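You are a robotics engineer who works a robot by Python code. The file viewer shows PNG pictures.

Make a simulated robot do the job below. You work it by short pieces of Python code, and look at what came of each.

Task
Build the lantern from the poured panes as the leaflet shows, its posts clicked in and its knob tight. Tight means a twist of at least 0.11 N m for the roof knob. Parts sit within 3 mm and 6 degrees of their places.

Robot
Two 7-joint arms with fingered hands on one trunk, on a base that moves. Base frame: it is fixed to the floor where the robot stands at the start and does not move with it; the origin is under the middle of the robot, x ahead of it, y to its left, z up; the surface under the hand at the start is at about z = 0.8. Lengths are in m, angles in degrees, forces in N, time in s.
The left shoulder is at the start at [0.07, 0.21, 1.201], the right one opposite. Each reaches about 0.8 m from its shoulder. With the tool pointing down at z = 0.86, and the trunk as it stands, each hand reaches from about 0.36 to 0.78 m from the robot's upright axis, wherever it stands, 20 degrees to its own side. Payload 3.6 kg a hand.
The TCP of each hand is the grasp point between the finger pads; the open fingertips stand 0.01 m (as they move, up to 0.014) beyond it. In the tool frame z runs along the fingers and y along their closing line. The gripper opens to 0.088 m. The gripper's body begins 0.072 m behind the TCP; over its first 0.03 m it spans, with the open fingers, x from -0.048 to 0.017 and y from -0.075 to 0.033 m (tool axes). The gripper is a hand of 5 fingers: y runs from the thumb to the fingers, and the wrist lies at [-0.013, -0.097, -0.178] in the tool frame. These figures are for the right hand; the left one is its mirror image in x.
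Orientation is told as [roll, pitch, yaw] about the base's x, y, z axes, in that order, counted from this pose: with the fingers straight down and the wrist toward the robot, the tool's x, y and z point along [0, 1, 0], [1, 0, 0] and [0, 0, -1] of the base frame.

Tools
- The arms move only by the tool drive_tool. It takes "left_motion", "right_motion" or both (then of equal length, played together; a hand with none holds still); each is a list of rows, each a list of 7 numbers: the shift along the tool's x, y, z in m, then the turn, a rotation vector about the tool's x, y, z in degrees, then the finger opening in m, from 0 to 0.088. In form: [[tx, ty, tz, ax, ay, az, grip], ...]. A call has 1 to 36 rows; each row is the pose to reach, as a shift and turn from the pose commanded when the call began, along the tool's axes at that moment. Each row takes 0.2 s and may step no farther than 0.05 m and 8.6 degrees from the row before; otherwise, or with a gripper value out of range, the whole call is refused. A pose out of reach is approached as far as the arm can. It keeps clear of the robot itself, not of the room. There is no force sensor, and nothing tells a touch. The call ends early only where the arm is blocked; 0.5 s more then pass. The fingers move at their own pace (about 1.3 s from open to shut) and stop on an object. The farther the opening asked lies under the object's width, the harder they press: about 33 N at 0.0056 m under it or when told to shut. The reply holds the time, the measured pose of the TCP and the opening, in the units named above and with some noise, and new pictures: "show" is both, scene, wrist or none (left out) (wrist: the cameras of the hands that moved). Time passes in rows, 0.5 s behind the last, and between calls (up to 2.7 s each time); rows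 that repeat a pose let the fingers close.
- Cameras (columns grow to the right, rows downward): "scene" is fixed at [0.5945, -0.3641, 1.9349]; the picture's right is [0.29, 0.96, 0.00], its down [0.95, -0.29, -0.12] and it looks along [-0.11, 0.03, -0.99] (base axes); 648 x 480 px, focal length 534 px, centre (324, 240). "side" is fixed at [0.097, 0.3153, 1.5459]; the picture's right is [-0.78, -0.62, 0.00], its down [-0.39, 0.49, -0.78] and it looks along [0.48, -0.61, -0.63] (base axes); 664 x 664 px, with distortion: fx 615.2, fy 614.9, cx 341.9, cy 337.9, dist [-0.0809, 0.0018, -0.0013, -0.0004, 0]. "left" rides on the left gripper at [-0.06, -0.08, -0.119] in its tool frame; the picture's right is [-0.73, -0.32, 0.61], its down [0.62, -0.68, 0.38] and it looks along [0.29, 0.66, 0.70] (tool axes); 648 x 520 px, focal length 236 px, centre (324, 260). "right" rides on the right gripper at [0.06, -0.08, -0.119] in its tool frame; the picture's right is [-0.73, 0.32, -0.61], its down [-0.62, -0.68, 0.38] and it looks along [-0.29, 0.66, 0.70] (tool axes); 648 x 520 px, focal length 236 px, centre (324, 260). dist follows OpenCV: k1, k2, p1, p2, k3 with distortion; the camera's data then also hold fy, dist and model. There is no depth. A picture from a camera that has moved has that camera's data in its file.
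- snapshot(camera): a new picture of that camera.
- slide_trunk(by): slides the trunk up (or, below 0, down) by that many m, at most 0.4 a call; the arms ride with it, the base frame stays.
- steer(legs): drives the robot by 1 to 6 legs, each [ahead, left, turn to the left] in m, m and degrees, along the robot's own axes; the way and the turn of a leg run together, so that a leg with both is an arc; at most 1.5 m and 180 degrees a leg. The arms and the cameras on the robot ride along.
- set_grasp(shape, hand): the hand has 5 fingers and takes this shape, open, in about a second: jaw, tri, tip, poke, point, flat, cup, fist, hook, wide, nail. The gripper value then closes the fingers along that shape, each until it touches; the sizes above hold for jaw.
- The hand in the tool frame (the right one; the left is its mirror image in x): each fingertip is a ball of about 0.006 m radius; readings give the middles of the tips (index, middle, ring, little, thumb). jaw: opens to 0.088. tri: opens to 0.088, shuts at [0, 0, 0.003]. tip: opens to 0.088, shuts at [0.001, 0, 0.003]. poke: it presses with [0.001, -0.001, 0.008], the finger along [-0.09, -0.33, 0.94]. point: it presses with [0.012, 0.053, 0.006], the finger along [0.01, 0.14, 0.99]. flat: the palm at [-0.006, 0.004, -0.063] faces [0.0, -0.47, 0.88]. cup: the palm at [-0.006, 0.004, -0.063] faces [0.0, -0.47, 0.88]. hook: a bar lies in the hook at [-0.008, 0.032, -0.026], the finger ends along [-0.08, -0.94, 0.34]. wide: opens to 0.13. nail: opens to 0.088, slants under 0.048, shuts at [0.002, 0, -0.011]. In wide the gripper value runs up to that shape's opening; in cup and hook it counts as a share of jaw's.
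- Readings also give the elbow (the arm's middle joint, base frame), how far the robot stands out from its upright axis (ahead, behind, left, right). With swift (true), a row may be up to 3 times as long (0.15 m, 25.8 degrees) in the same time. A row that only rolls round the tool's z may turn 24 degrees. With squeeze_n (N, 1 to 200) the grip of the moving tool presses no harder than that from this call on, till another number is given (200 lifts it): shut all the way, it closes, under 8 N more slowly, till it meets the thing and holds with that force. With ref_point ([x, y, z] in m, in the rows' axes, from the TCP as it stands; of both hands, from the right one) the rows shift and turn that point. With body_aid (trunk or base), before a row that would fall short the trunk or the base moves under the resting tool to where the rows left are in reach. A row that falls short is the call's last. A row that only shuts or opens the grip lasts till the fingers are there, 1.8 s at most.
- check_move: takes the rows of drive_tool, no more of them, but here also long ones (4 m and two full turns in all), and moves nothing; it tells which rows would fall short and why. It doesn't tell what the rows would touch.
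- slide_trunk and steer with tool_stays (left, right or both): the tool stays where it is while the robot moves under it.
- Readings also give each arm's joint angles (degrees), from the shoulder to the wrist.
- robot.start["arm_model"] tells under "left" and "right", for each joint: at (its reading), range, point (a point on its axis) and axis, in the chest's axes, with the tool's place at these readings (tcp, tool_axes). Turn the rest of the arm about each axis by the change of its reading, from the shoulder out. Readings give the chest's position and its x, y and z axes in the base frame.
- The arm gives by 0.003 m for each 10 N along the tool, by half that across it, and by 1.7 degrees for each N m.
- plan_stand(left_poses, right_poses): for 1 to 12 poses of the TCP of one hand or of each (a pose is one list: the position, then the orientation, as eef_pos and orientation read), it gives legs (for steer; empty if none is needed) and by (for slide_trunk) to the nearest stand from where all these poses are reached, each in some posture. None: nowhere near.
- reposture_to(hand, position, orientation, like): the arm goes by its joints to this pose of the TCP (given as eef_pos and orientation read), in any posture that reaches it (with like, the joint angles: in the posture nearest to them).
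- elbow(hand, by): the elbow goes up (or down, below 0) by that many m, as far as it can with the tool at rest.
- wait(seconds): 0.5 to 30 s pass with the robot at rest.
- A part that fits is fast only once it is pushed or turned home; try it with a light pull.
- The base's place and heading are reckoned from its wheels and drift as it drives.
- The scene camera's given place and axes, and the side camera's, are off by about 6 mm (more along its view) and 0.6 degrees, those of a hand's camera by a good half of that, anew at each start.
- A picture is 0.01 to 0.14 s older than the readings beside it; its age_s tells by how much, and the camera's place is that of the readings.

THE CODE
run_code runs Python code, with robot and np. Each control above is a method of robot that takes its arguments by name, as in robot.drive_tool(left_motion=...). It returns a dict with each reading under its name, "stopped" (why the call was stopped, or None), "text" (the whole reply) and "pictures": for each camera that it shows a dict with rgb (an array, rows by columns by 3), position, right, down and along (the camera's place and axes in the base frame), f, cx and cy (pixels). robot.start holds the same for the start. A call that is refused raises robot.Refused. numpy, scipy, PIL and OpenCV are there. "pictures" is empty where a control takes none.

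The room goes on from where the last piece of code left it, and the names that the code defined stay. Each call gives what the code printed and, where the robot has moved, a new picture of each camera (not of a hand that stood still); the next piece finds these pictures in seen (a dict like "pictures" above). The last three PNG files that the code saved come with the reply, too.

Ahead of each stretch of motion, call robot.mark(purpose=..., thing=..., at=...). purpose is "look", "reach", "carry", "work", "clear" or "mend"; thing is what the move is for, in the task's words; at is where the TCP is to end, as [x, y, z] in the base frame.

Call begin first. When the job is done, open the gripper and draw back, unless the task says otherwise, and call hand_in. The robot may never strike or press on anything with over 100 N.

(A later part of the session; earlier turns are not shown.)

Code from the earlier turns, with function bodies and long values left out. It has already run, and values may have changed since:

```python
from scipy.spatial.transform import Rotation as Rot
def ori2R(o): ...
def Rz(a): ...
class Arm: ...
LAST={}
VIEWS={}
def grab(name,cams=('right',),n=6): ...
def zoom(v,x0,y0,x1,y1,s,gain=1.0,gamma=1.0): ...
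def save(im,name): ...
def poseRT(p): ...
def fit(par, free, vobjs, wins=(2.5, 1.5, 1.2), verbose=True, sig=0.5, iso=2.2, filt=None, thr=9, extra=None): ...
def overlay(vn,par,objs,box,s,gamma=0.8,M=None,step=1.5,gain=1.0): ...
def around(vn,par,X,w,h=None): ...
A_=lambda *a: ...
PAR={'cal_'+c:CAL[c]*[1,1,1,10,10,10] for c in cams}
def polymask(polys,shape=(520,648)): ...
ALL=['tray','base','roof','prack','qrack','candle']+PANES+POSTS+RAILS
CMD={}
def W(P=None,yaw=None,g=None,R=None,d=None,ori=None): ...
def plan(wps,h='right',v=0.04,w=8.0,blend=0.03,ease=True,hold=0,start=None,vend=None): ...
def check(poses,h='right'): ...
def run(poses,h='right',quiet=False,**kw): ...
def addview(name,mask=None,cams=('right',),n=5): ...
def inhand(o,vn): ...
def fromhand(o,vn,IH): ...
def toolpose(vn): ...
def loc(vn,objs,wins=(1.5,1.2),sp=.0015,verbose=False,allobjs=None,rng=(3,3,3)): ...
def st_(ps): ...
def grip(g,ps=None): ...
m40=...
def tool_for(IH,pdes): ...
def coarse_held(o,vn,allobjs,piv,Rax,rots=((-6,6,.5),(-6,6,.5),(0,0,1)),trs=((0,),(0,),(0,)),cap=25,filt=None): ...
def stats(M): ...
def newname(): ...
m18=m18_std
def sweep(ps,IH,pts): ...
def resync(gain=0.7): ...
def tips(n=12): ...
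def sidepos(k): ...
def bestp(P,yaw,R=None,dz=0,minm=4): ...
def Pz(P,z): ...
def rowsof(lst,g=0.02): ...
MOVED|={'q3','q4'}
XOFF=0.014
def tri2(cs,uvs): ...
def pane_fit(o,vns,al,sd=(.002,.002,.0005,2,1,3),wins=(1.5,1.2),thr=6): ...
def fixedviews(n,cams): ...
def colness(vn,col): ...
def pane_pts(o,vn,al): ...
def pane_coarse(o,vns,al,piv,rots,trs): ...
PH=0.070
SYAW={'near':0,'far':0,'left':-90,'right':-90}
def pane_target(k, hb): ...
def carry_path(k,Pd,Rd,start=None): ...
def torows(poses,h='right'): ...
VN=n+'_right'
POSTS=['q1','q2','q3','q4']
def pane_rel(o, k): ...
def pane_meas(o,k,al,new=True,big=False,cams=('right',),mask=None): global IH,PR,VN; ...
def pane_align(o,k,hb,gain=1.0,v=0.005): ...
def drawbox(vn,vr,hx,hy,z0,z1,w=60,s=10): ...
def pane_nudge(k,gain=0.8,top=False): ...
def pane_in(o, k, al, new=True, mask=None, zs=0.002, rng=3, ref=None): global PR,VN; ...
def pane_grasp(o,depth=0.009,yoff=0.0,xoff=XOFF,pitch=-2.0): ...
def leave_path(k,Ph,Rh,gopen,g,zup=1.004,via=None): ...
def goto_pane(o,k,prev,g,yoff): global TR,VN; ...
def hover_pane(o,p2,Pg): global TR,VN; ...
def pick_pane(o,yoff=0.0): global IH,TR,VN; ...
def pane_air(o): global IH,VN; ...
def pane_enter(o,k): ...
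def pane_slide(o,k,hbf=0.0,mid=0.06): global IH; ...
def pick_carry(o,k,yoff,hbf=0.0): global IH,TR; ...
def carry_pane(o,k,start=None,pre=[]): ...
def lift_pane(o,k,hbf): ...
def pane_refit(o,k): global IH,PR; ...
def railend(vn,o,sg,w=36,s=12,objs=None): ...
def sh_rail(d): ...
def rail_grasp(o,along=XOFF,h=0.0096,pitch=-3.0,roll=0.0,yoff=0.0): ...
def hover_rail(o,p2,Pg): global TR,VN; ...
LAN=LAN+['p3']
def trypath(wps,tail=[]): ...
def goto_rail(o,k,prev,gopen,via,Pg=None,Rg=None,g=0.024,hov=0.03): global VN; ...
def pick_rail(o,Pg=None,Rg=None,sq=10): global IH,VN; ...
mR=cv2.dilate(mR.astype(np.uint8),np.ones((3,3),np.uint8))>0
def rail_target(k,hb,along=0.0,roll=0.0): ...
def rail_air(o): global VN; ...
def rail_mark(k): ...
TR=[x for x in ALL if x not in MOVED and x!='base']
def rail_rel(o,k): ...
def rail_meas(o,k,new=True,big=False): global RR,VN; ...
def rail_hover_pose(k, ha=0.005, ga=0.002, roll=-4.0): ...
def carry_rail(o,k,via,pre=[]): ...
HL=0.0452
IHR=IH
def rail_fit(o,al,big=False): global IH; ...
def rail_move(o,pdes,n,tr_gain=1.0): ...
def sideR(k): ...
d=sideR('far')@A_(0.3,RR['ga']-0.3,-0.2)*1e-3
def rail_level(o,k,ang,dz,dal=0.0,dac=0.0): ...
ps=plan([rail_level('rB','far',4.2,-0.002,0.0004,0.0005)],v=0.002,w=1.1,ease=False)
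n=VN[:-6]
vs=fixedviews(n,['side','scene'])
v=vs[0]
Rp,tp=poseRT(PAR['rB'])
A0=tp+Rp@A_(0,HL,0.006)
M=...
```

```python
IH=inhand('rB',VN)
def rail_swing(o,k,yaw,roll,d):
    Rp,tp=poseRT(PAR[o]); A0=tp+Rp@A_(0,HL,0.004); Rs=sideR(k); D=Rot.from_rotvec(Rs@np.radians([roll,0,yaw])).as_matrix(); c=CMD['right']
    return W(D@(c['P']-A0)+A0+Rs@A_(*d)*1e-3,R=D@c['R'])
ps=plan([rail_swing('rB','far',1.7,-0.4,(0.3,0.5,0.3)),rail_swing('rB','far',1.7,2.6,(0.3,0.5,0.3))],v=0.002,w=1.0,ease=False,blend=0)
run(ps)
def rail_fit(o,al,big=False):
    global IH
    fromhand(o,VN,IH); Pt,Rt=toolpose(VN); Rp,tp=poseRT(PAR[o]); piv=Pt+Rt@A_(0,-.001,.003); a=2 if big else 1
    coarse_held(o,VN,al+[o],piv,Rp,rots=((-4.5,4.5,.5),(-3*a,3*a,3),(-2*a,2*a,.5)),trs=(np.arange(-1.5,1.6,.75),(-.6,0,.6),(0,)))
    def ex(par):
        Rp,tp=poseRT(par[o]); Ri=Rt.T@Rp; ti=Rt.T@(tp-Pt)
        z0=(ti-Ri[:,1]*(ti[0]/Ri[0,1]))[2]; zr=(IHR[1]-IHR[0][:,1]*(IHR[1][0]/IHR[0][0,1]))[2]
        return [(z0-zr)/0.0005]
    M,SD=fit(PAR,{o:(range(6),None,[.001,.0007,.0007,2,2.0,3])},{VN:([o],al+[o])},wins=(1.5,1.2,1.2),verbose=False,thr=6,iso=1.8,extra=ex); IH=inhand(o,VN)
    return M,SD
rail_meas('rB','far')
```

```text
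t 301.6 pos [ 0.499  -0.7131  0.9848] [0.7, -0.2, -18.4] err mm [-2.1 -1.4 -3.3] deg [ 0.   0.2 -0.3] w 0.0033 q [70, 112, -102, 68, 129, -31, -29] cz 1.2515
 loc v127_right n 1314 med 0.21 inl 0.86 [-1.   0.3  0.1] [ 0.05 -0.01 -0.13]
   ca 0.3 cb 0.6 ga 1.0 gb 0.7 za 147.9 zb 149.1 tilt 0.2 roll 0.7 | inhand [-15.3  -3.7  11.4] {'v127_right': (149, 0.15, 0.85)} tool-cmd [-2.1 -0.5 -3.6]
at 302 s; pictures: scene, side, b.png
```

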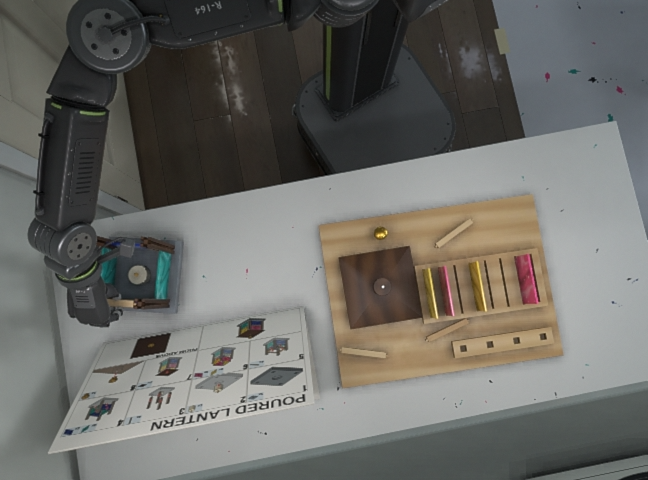

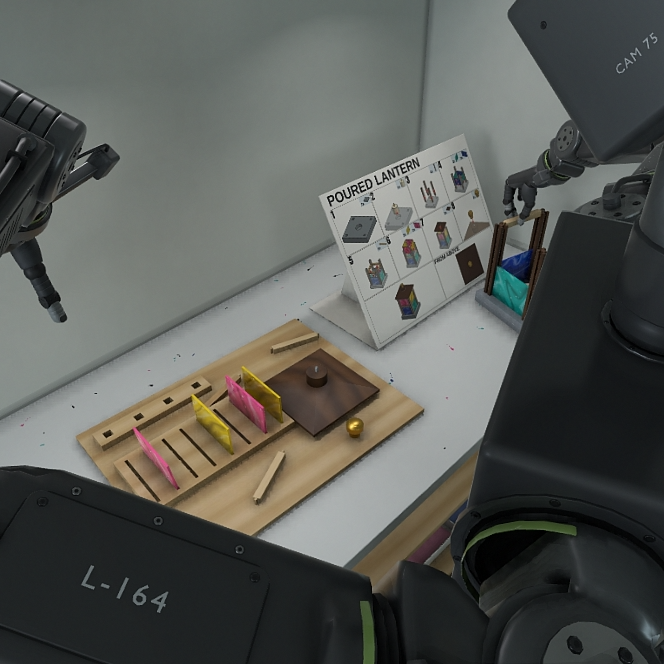

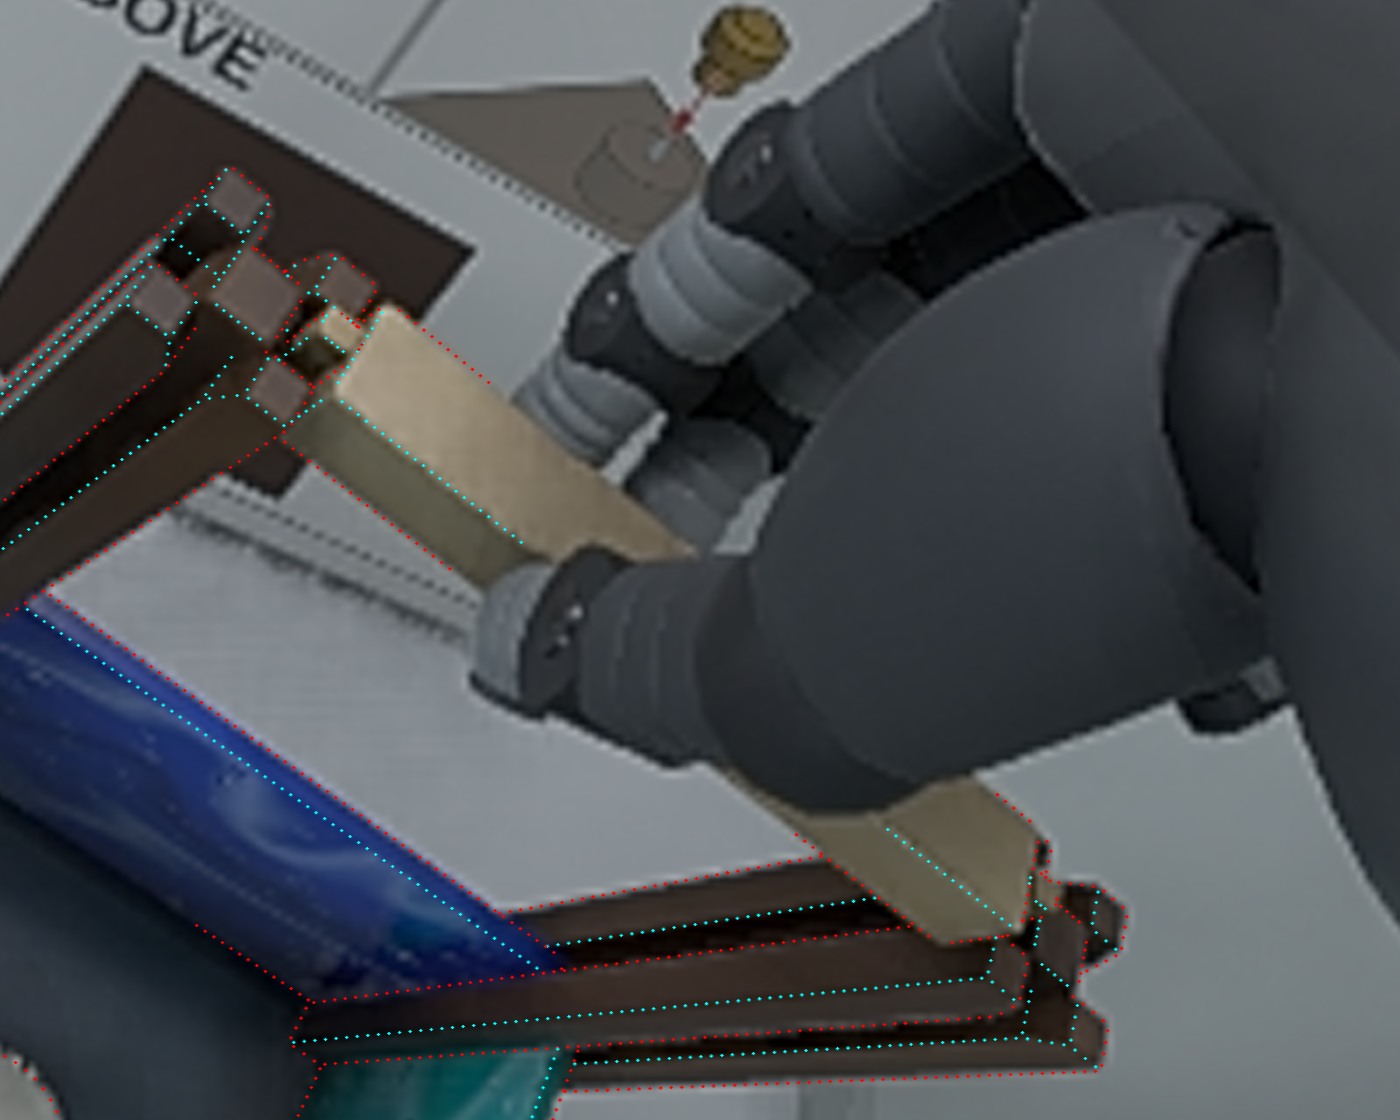

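```python
def rail_in(o,k,new=True,ref=None,mask=None):
    global VN,RR,IH
    if new:
        n=newname(); addview(n,mR if mask is None else mask,('right',),n=4); VN=n+'_right'
    al=[x for x in LAN if x!=o]
    if ref is None: fromhand(o,VN,IH)
    else: PAR[o]=rail_target(k,ref)
    loc(VN,['base']+POSTS,allobjs=al+[o])
    if ref is None: fromhand(o,VN,IH)
    e=rail_rel(o,k); hb=(e['za']+e['zb'])/2e3; PAR[o]=rail_target(k,hb); Rp,tp=poseRT(PAR[o])
    coarse_held(o,VN,al+[o],tp,Rp,rots=((-6,6,.5),(0,0,1),(0,0,1)),trs=((0,),(0,),np.arange(-4,4.1,.4)))
    M,SD=fit(PAR,{o:(range(6),None,[.0003,.0003,.002,.3,2,2])},{VN:([o],al+[o])},wins=(1.3,1.2),verbose=False,thr=6,iso=1.8); RR=rail_rel(o,k)
    print('  in',' '.join('%s %.1f'%kv for kv in RR.items()),'| by hand %.1f'%(hb*1e3),stats(M),'tool-cmd',np.round((toolpose(VN)[0]-CMD['right']['P'])*1000,1))
    save(overlay(VN,PAR,al+[o],(215,200,455,400),6),'b.png'); return hb
def rail_slide(o,k,mid=0.03):
    hb=(RR['za']+RR['zb'])/2e3; d=-sideR(k)@A_((RR['ca']+RR['cb'])/2*0.5,(RR['gb']-RR['ga'])/2*0.5,0)*1e-3
    run(plan([W(d=d+[0,0,-0.008]),W(d=[0,0,-(mid-0.008)])],v=0.008,blend=0)); rail_in(o,k)
    hb2=(RR['za']+RR['zb'])/2e3; assert abs(hb2-(hb-mid))<0.004 and abs(RR['roll'])<2.5,'stuck?'
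    ps=plan([W(d=[0,0,-(hb2-PH-0.004)])],v=0.012,blend=0); ps+=plan([W(d=[0,0,-0.0045])],v=0.0023,ease=False,start=st_(ps))
    run(ps); rail_in(o,k)
rail_slide('rB','far')
```

```text
t 303.2 pos [ 0.4984 -0.7114  0.955 ] [0.7, -0.2, -18.4] err mm [-2.5  0.1 -3.1] deg [ 0.   0.2 -0.3] w 0.003 q [75, 110, -109, 66, 133, -28, -33] cz 1.2515
 loc v128_right n 1464 med 0.23 inl 0.84 [-0.1  0.2  1.5] [ 0.13 -0.09 -0.12]
  in ca 0.1 cb 0.4 ga 0.6 gb 1.1 za 118.8 zb 116.5 tilt -0.2 roll -1.5 | by hand 119.3 {'v128_right': (112, 0.13, 0.85)} tool-cmd [-2.6  0.1 -2.9]
t 305.5 pos [ 0.499  -0.7126  0.9069] [0.8, -0.2, -18.4] err mm [-1.9 -1.1 -3. ] deg [ 0.1  0.1 -0.3] w 0.0029 q [87, 106, -127, 61, 143, -24, -43] cz 1.2515
 loc v129_right n 1339 med 0.22 inl 0.81 [-0.6  0.8 -0.1] [-0.02 -0.13 -0.15]
  in ca 0.2 cb 0.6 ga 0.6 gb 1.1 za 71.4 zb 70.8 tilt -1.0 roll -0.4 | by hand 71.3 {'v129_right': (111, 0.15, 0.79)} tool-cmd [-1.5 -0.  -2.7]
at 305 s; pictures: scene, right, side, b.png
```

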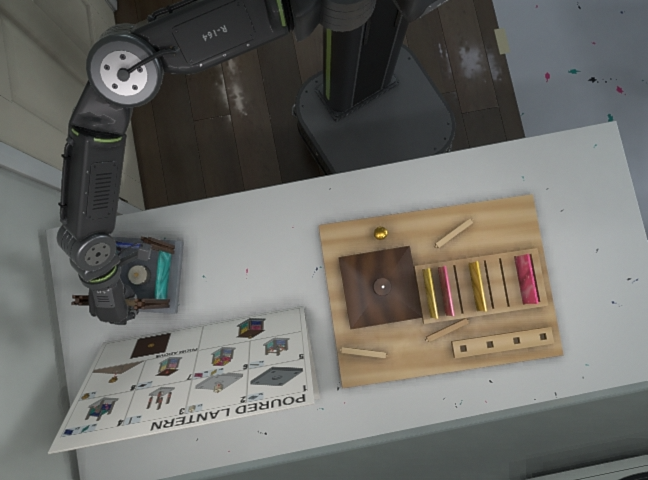

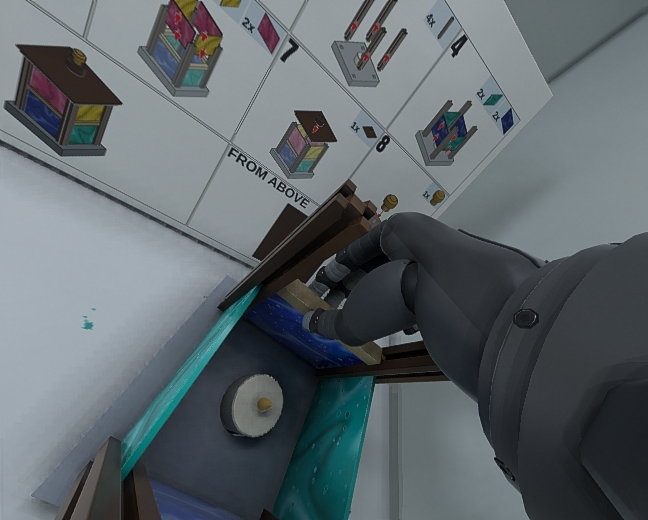

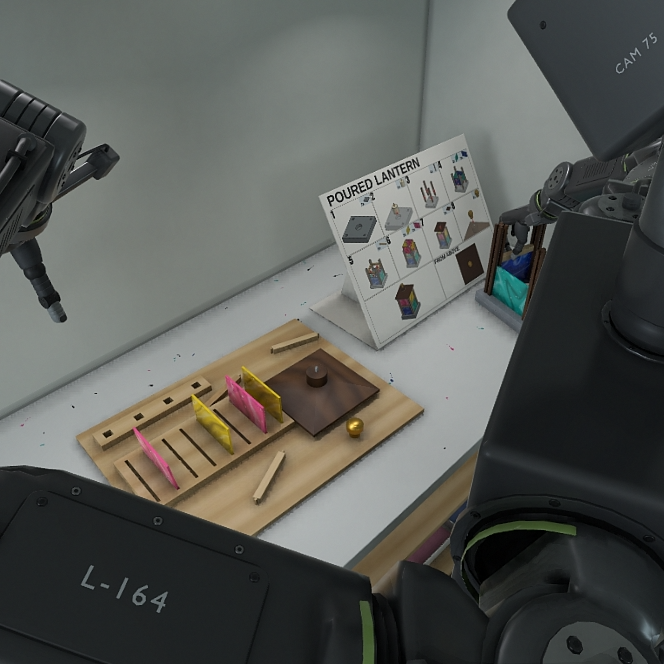

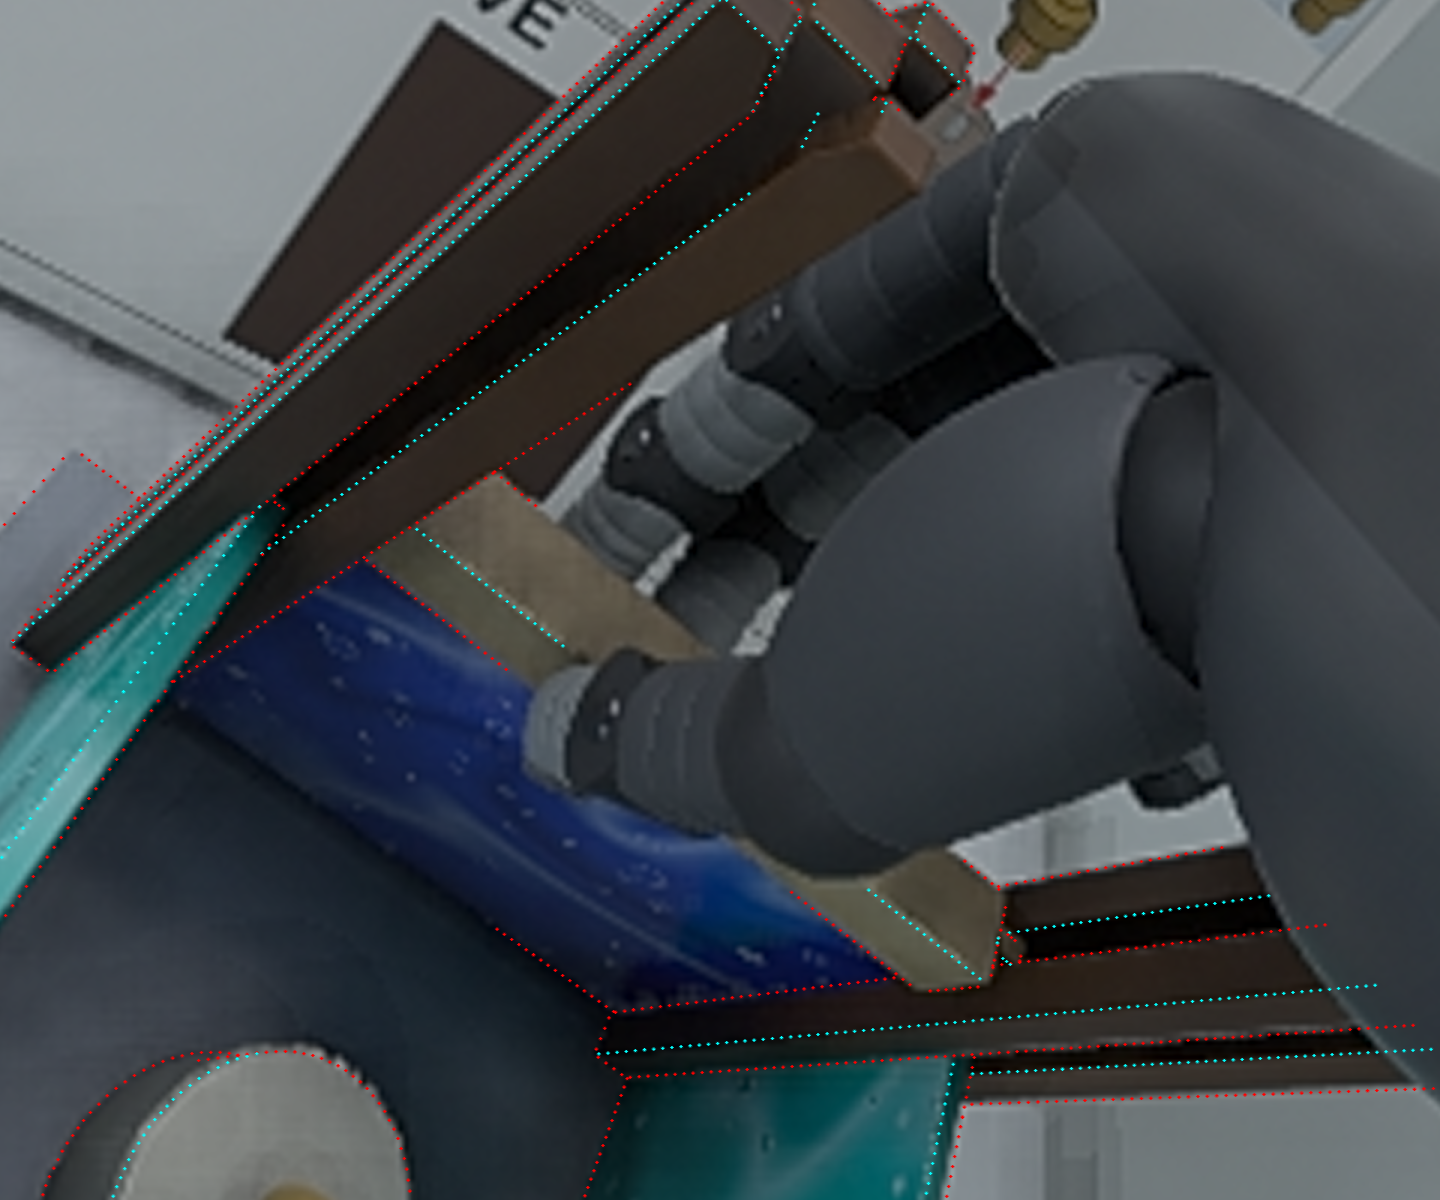

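```python
resync(0.8)
def rail_grasp(o,along=XOFF,h=0.0096,pitch=0.0,roll=0.0,yoff=0.0):
    R0_=ori2R([0,0,PAR[o][3]]); return PAR[o][:3]+R0_[:,0]*along+R0_[:,1]*yoff+[0,0,h],ori2R([roll,pitch,PAR[o][3]])
def goto_rail(o,k,prev,gopen,via,Pg=None,Rg=None,g=0.024,hov=0.03,down=0.0):
    global VN
    if Pg is None: Pg,Rg=rail_grasp(o)
    c=CMD['right']['P']+[0,0,-down]; p1=[(c,CMD['right']['R'],CMD['right']['g'])] if down else []
    p1+=grip(gopen,p1 or None); top=A_(c[0],c[1],1.004)
    p1+=plan([W(c+[0,0,0.015]),W(top)],v=0.03,start=st_(p1),ease=False,blend=0)
    y0=-110 if k in('left','right') else -20
    wp=[W(top+[0.02,0.05,0.02],y0+(10 if y0<-50 else 5))]+[W(p,y,g) for p,y in via]+[W(Pg+[0,0,hov],R=Rg,g=g)]
    p2=plan(wp,start=st_(p1),blend=0.025)
    txt=check(p1[2:]+p2+plan([W(Pg)],start=st_(p2))); print(len(p1),len(p2),txt.split('\n')[0]); assert txt.startswith('every')
    print('leaflet',round(min(x[1] for x in sweep(p2,(np.eye(3),np.zeros(3)),[(-.048,.03,-.04),(0.02,.04,-.02)])),3))
    robot.mark(purpose='clear',thing=prev,at=list(top)); run(p1)
    n=newname(); addview(n,m18|m40,('right',),n=4); VN=n+'_right'
    txt=check(p2+plan([W(Pg)],start=st_(p2))); assert txt.startswith('every'),txt
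    return p2,Pg
PAR['rB']=rail_target('far',PH); LAN=LAN+['rB']
Pg,Rg=rail_grasp('rA')
p2,Pg=goto_rail('rA','far','rail',0.024,[([0.55,-0.46,1.0],8),([0.60,-0.24,0.945],28),(Pg+[0.008,-0.03,0.075],22)],down=0.0008)
rail_in('rB','far',new=False,ref=PH); save(overlay(VN,PAR,LAN,(130,200,430,500),4),'b.png')
```

```text
6 20 every row is in reach
leaflet 0.091
t 308.2 pos [ 0.4947 -0.7124  1.0026] [0.7, -0.2, -18.4] err mm [-5.  -0.9 -1.4] deg [-0.1  0.  -0.2] w 0.0234 q [68, 114, -98, 70, 128, -32, -28] cz 1.2546
 loc v130_right n 1269 med 0.20 inl 0.85 [-0.4  0.4  0.3] [ 0.18 -0.04 -0.18]
  in ca -0.2 cb -0.1 ga 0.9 gb 0.8 za 69.4 zb 70.7 tilt 0.2 roll 0.8 | by hand 70.0 {'v130_right': (163, 0.13, 0.94)} tool-cmd [-4.1 -0.3 -2.1]
at 308 s; pictures: scene, right, side, b.png
```

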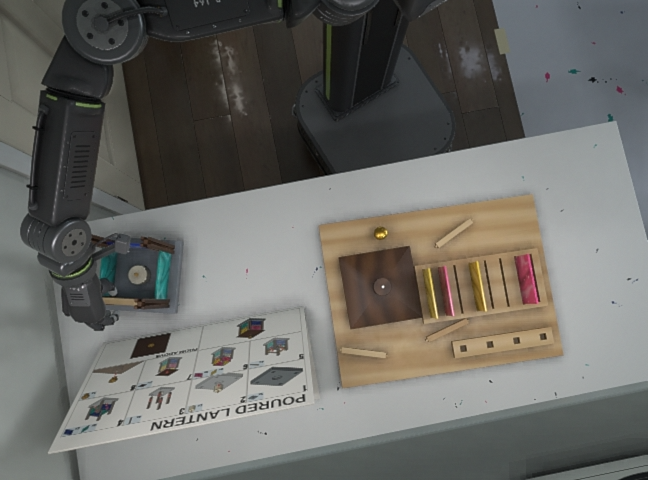

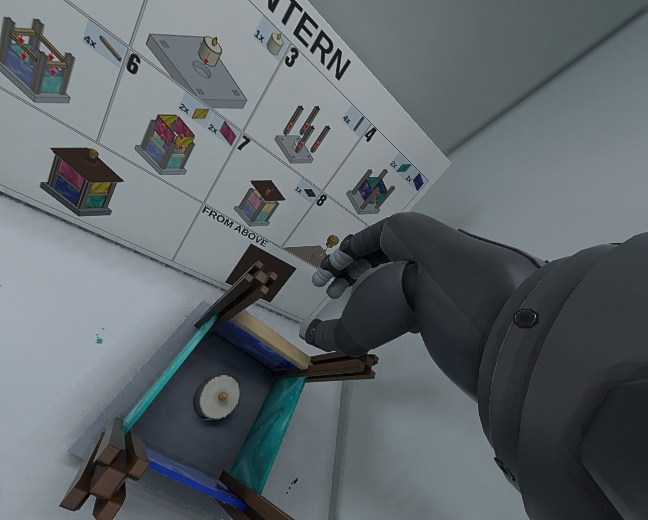

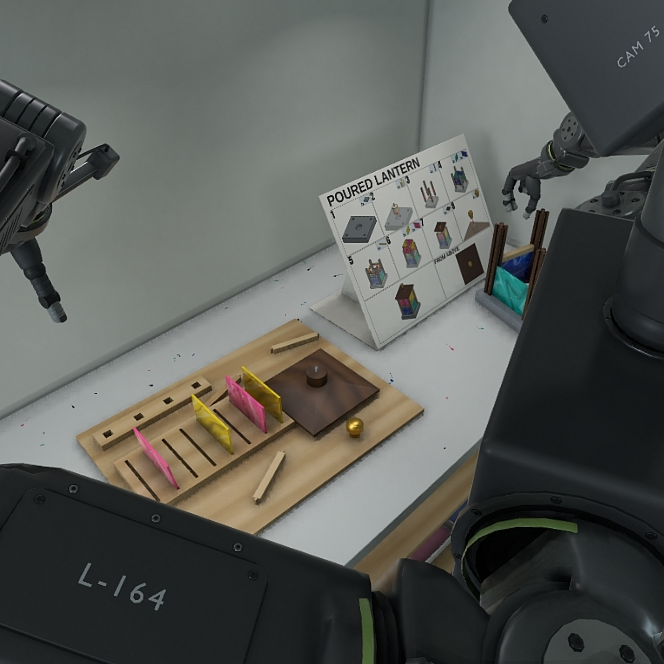

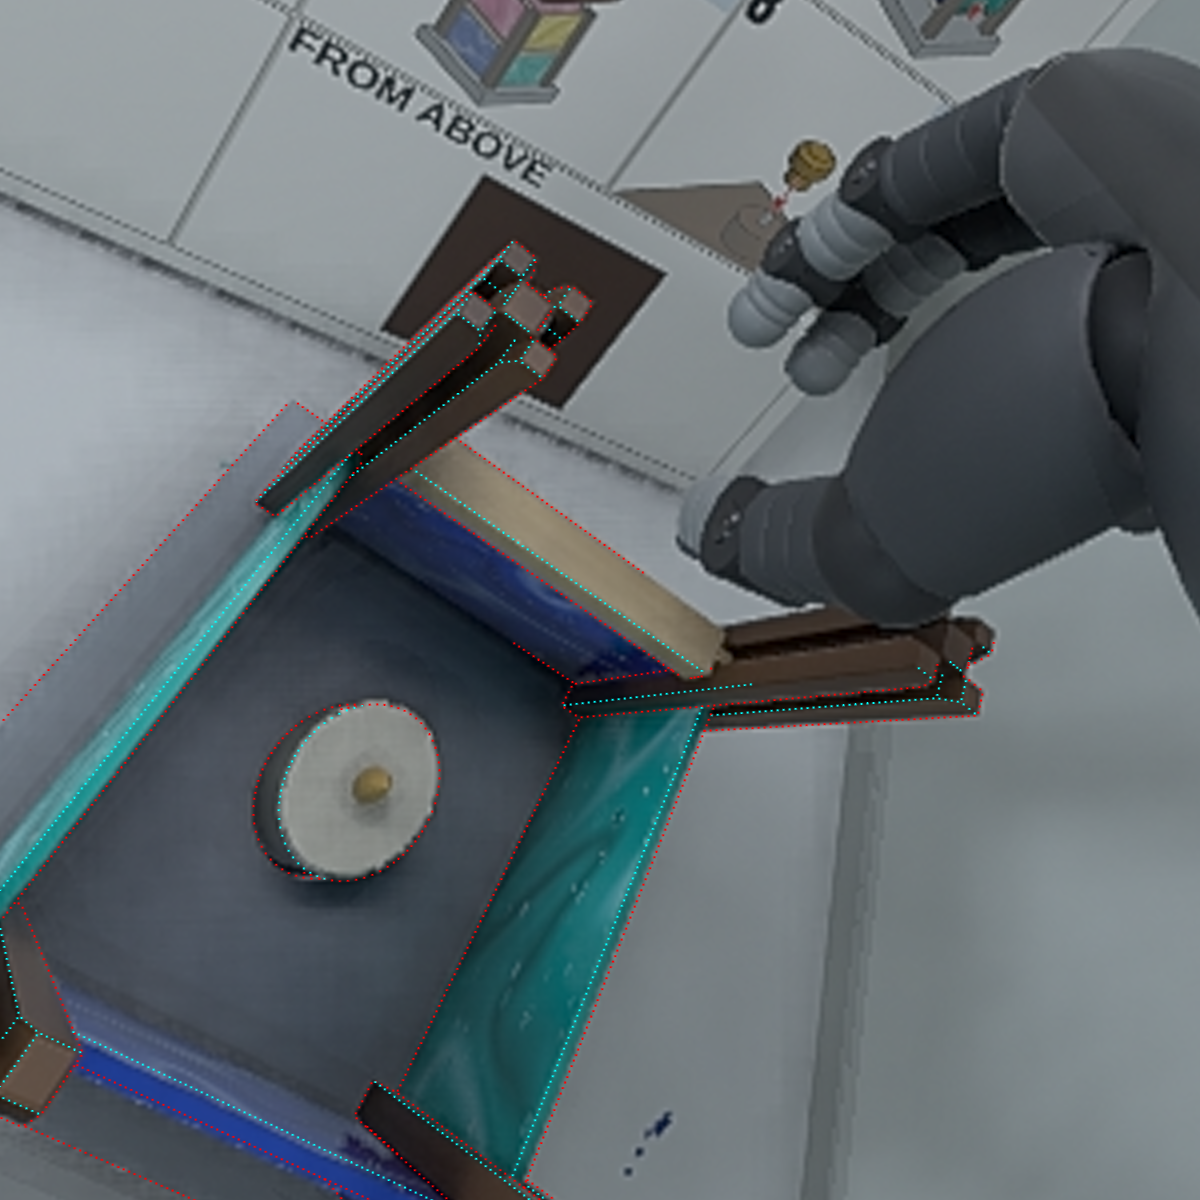

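```python
resync(0.6)
hover_rail('rA',p2,Pg); print(LAST['right_elbow'])
```

```text
t 313.3 pos [ 0.5408 -0.0469  0.8504] [-0.3, -0.2, 19.1] err mm [3.  1.7 3.1] deg [-0.2 -0.3 -0. ] w 0.0234 q [34, 46, -70, 118, 12, -71, 68] cz 1.252
 loc v131_right n 863 med 0.22 inl 0.80 [-0.  -1.   1.3] [-0.04 -0.04  0.04]
  rA [ 0.5425 -0.062   0.8077 18.9463  0.      0.    ] shift [ 0.1 -0.2 -0.2] {'v131_right': (117, 0.07, 0.86)} tool-cmd [3.2 0.7 2.6]
[0.3832, -0.3709, 1.0637]
at 313 s; pictures: scene, right, side, a.png
```

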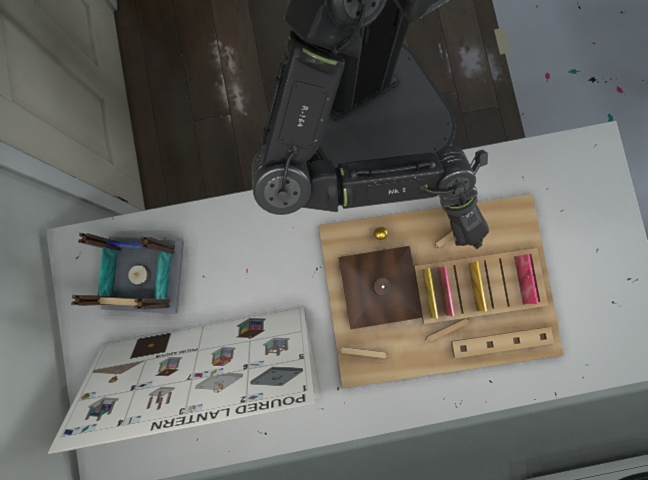

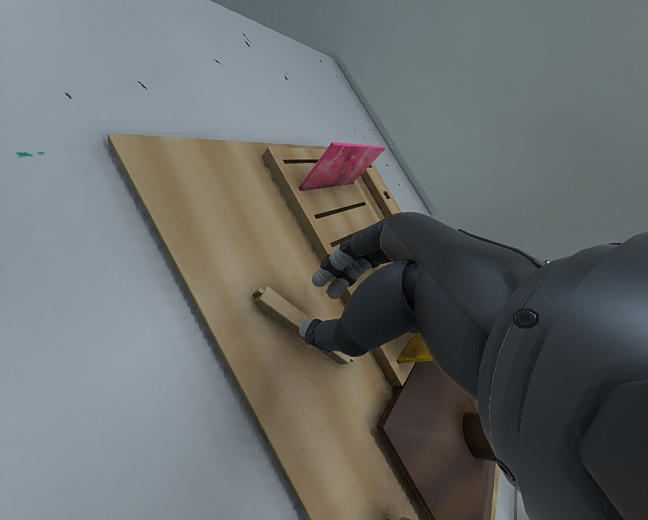

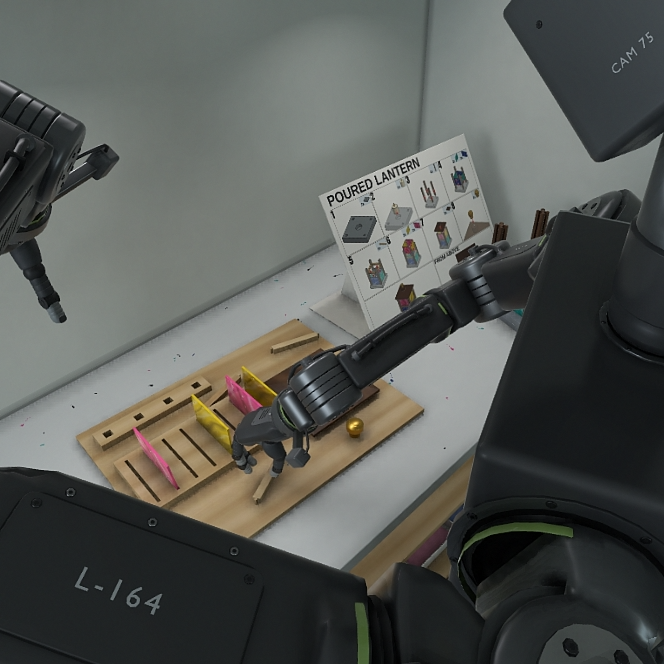

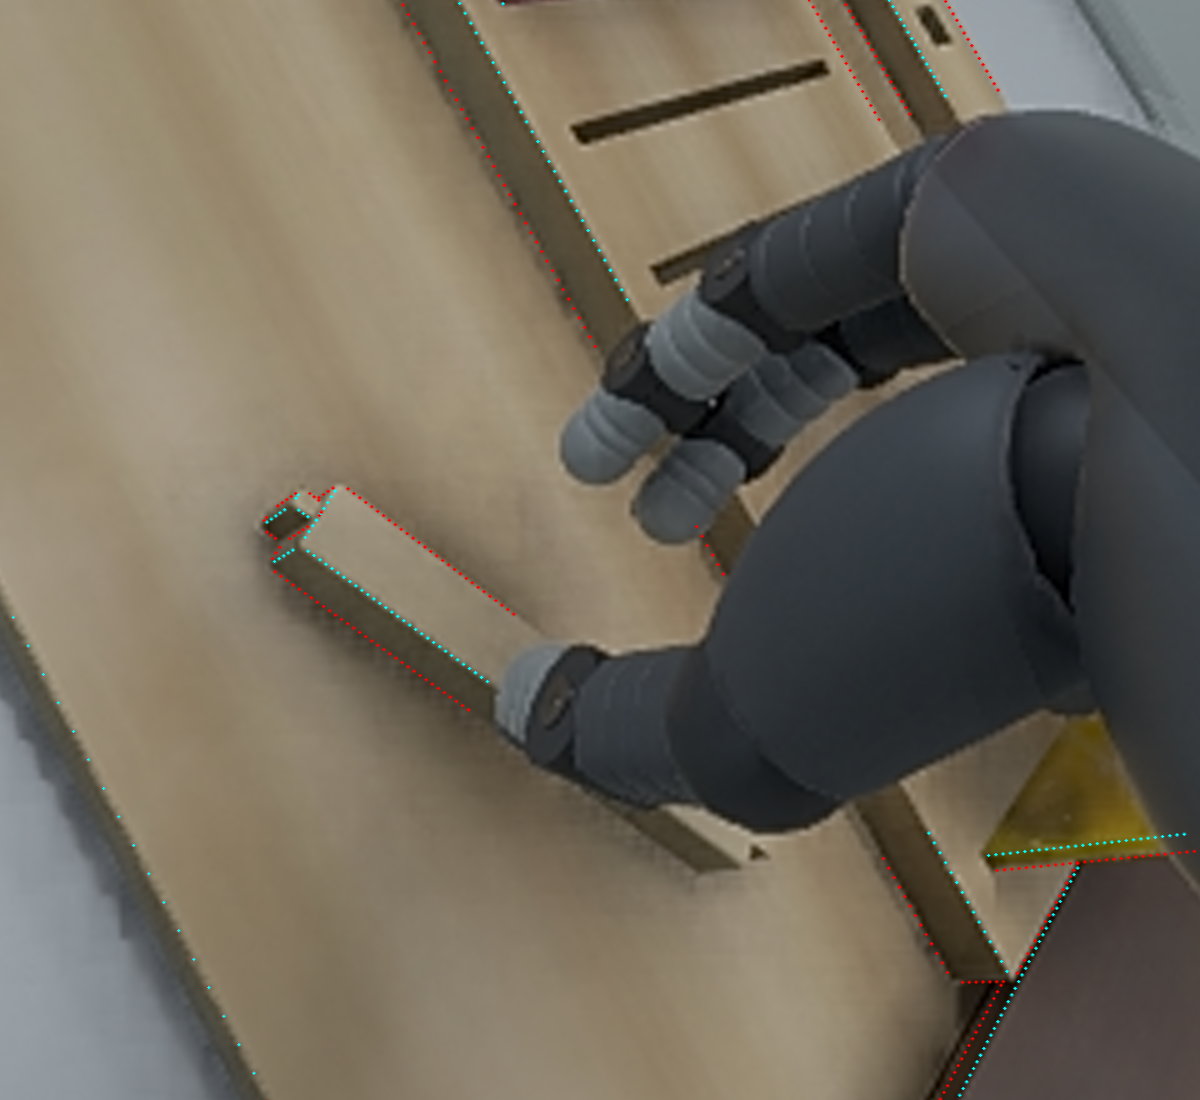

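```python
def pick_rail(o,Pg=None,Rg=None,sq=10):
    global VN,IH,IHR
    resync(0.9)
    if Pg is None: Pg,Rg=rail_grasp(o,yoff=0.0005,h=0.0098)
    p1=plan([W(Pg+[0,0,0.004],R=Rg)],v=0.014,ease=False); p1+=plan([W(Pg,R=Rg)],v=0.002,ease=False,start=st_(p1)); p1+=grip(0.0,p1)
    assert check(p1).startswith('every')
    run(p1,squeeze_n=sq)
    n=newname(); addview(n,mR,('right',),n=4); VN=n+'_right'
    loc(VN,[x for x in TR if x!=o],allobjs=TR); Rp,tp=poseRT(PAR[o])
    coarse_held(o,VN,TR,tp,Rp,rots=((0,0,1),(0,0,1),(-4,4,.5)),trs=(np.arange(-3,3.1,.5),(-1,0,1),(0,)))
    M,SD=fit(PAR,{o:(range(6),None,[.001,.001,.0002,1,.3,2])},{VN:([o],TR)},wins=(1.3,1.2),verbose=False,thr=5); IH=IHR=inhand(o,VN)
    print(' ',o,np.round(PAR[o],4),'inhand',np.round(IH[1]*1000,1),stats(M),'tool-cmd',np.round((toolpose(VN)[0]-CMD['right']['P'])*1000,1),np.round(tips(3)*1000,1)[[0,1,4]].tolist())
    save(overlay(VN,PAR,TR,(230,230,430,390),6),'a.png')
pick_rail('rA')
```

```text
t 315.5 pos [ 0.5403 -0.0485  0.8193] [0.4, -0.3, 18.6] err mm [1.9 0.1 1.8] deg [ 0.5 -0.2 -0.3] w 0.0055 q [31, 44, -70, 113, 9, -67, 70] cz 1.252
 loc v132_right n 622 med 0.11 inl 0.86 [-0.9 -0.8  1.1] [ 0.03 -0.08 -0.08]
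  rA [ 0.543  -0.0607  0.8076 19.7411  0.1242  0.1782] inhand [-13.4  -1.6  11.2] {'v132_right': (147, 0.15, 0.89)} tool-cmd [1.8 1.  1.4] [[7.3, 9.7, 5.1], [-7.4, 9.3, 4.1], [-0.5, -11.6, 4.1]]
at 316 s; pictures: scene, right, side, a.png
```

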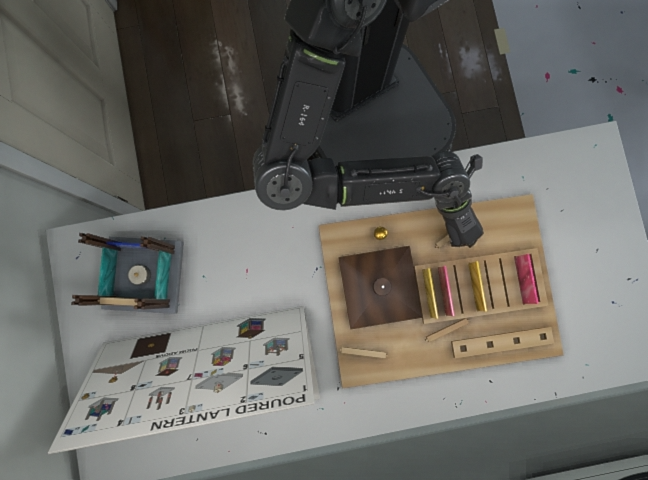

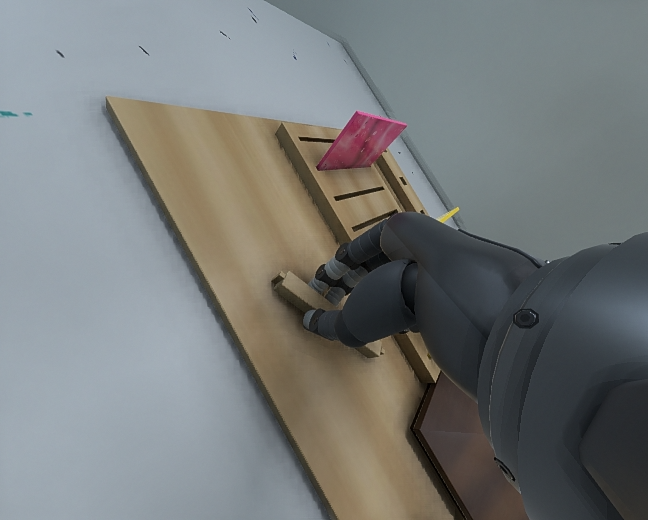

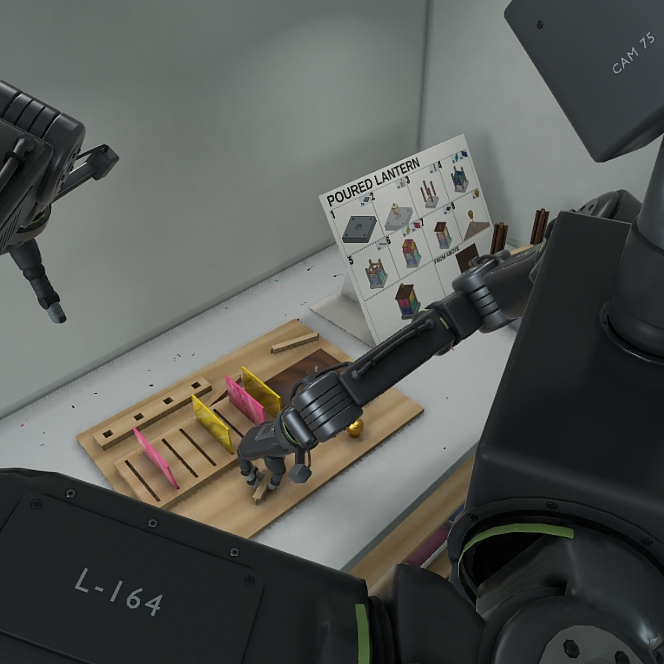

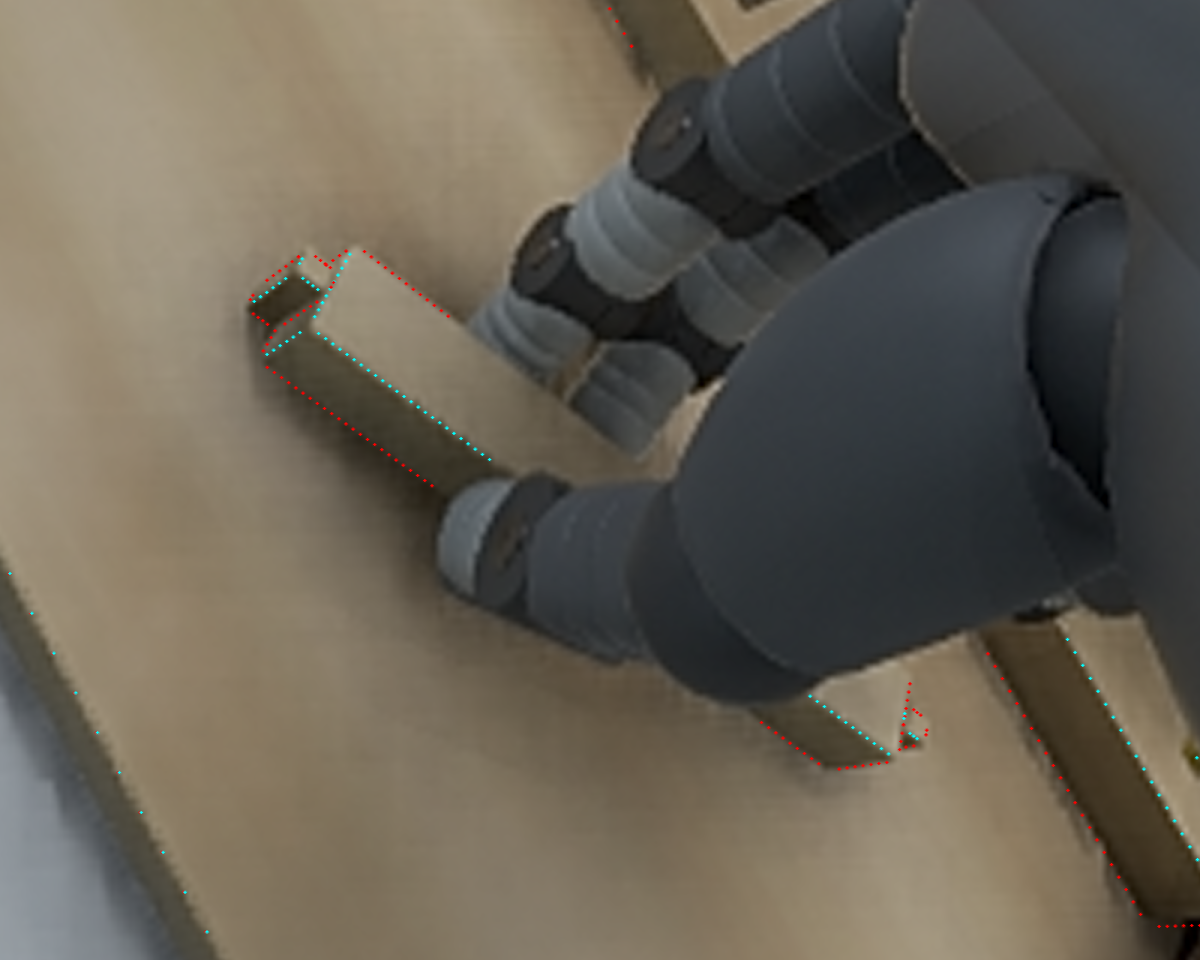

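```python
def rail_fit(o,al,big=False):
    global IH
    fromhand(o,VN,IH); Pt,Rt=toolpose(VN); Rp,tp=poseRT(PAR[o]); piv=Pt+Rt@A_(0,-.001,.004); a=2 if big else 1
    coarse_held(o,VN,al+[o],piv,Rp,rots=((-4.5,4.5,.5),(-3*a,3*a,3),(-2*a,2*a,.5)),trs=(np.arange(-1.5,1.6,.75),(-.6,0,.6),(0,)))
    rl=lambda Ri:np.degrees(Ri[0,2])
    dr=rl(inhand(o,VN)[0])-rl(IHR[0]); tight=abs(dr)<2.3
    def ex(par):
        Rp,tp=poseRT(par[o]); Ri=Rt.T@Rp; ti=Rt.T@(tp-Pt)
        z0=(ti-Ri[:,1]*(ti[0]/Ri[0,1]))[2]; zr=(IHR[1]-IHR[0][:,1]*(IHR[1][0]/IHR[0][0,1]))[2]
        return [(z0-zr-0.0003)/0.0003,(rl(Ri)-rl(IHR[0]))/(0.25 if tight else 5)]
    M,SD=fit(PAR,{o:(range(6),None,[.001,.0007,.0007,2,2.0,3])},{VN:([o],al+[o])},wins=(1.5,1.2,1.2),verbose=False,thr=6,iso=1.8,extra=ex); IH=inhand(o,VN)
    print('   coarse roll change %.1f'%dr,'' if tight else 'TURNED IN HAND')
    return M,SD
def carry_rail(o,k,via,pre=[]):
    st=st_(pre) if pre else None
    Pd,Rd=tool_for(IH,rail_hover_pose(k,0.006,0.002,-5.0))
    p2=plan([W(p,y) for p,y in via]+[W(Pd+[0.008,0.025,0.016],R=Rd),W(Pd,R=Rd)],blend=0.025,start=st); ps=pre+p2
    tail=plan([W(d=[0,0,-0.095])],start=st_(p2),v=0.1,ease=False)
    txt=check((ps if len(ps)<35 else ps[::2])+tail); print(len(ps),txt.split('\n')[0]); assert txt.startswith('every')
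    assert min(x[1] for x in sweep(p2,IH,[(0,.05,0),(0,-.05,0)]))>0.04
    run(ps); rail_meas(o,k,big=True)
rail_mark('near'); MOVED.add('rA'); TR=[x for x in ALL if x not in MOVED and x!='base']
c=CMD['right']['P']
pre=plan([W(d=[0,0,0.02])],v=0.012,ease=False)
carry_rail('rA','near',[(c+[0.005,-0.015,0.075],22),([0.60,-0.23,0.95],27),([0.53,-0.44,1.01],6),([0.45,-0.57,1.025],-12)],pre)
```

```text
23 every row is in reach
t 321.0 pos [ 0.3936 -0.6756  0.9981] [-4.6, -0.5, -21.2] err mm [ 0.2 -0.1 -2.2] deg [ 0.3  0.  -0.1] w 0.0054 q [62, 133, -102, 97, 110, -18, -11] cz 1.2505
 loc v133_right n 1210 med 0.15 inl 0.95 [-0.7  1.2  0.2] [ 0.06 -0.09 -0.13]
   coarse roll change -1.0 
   ca 2.5 cb -1.9 ga 1.5 gb 0.6 za 159.7 zb 166.9 tilt 0.4 roll 4.6 | inhand [-12.8  -2.2  11.5] {'v133_right': (162, 0.18, 0.84)} tool-cmd [ 0.8 -0.4 -2.2]
at 321 s; pictures: scene, right, side, b.png
```

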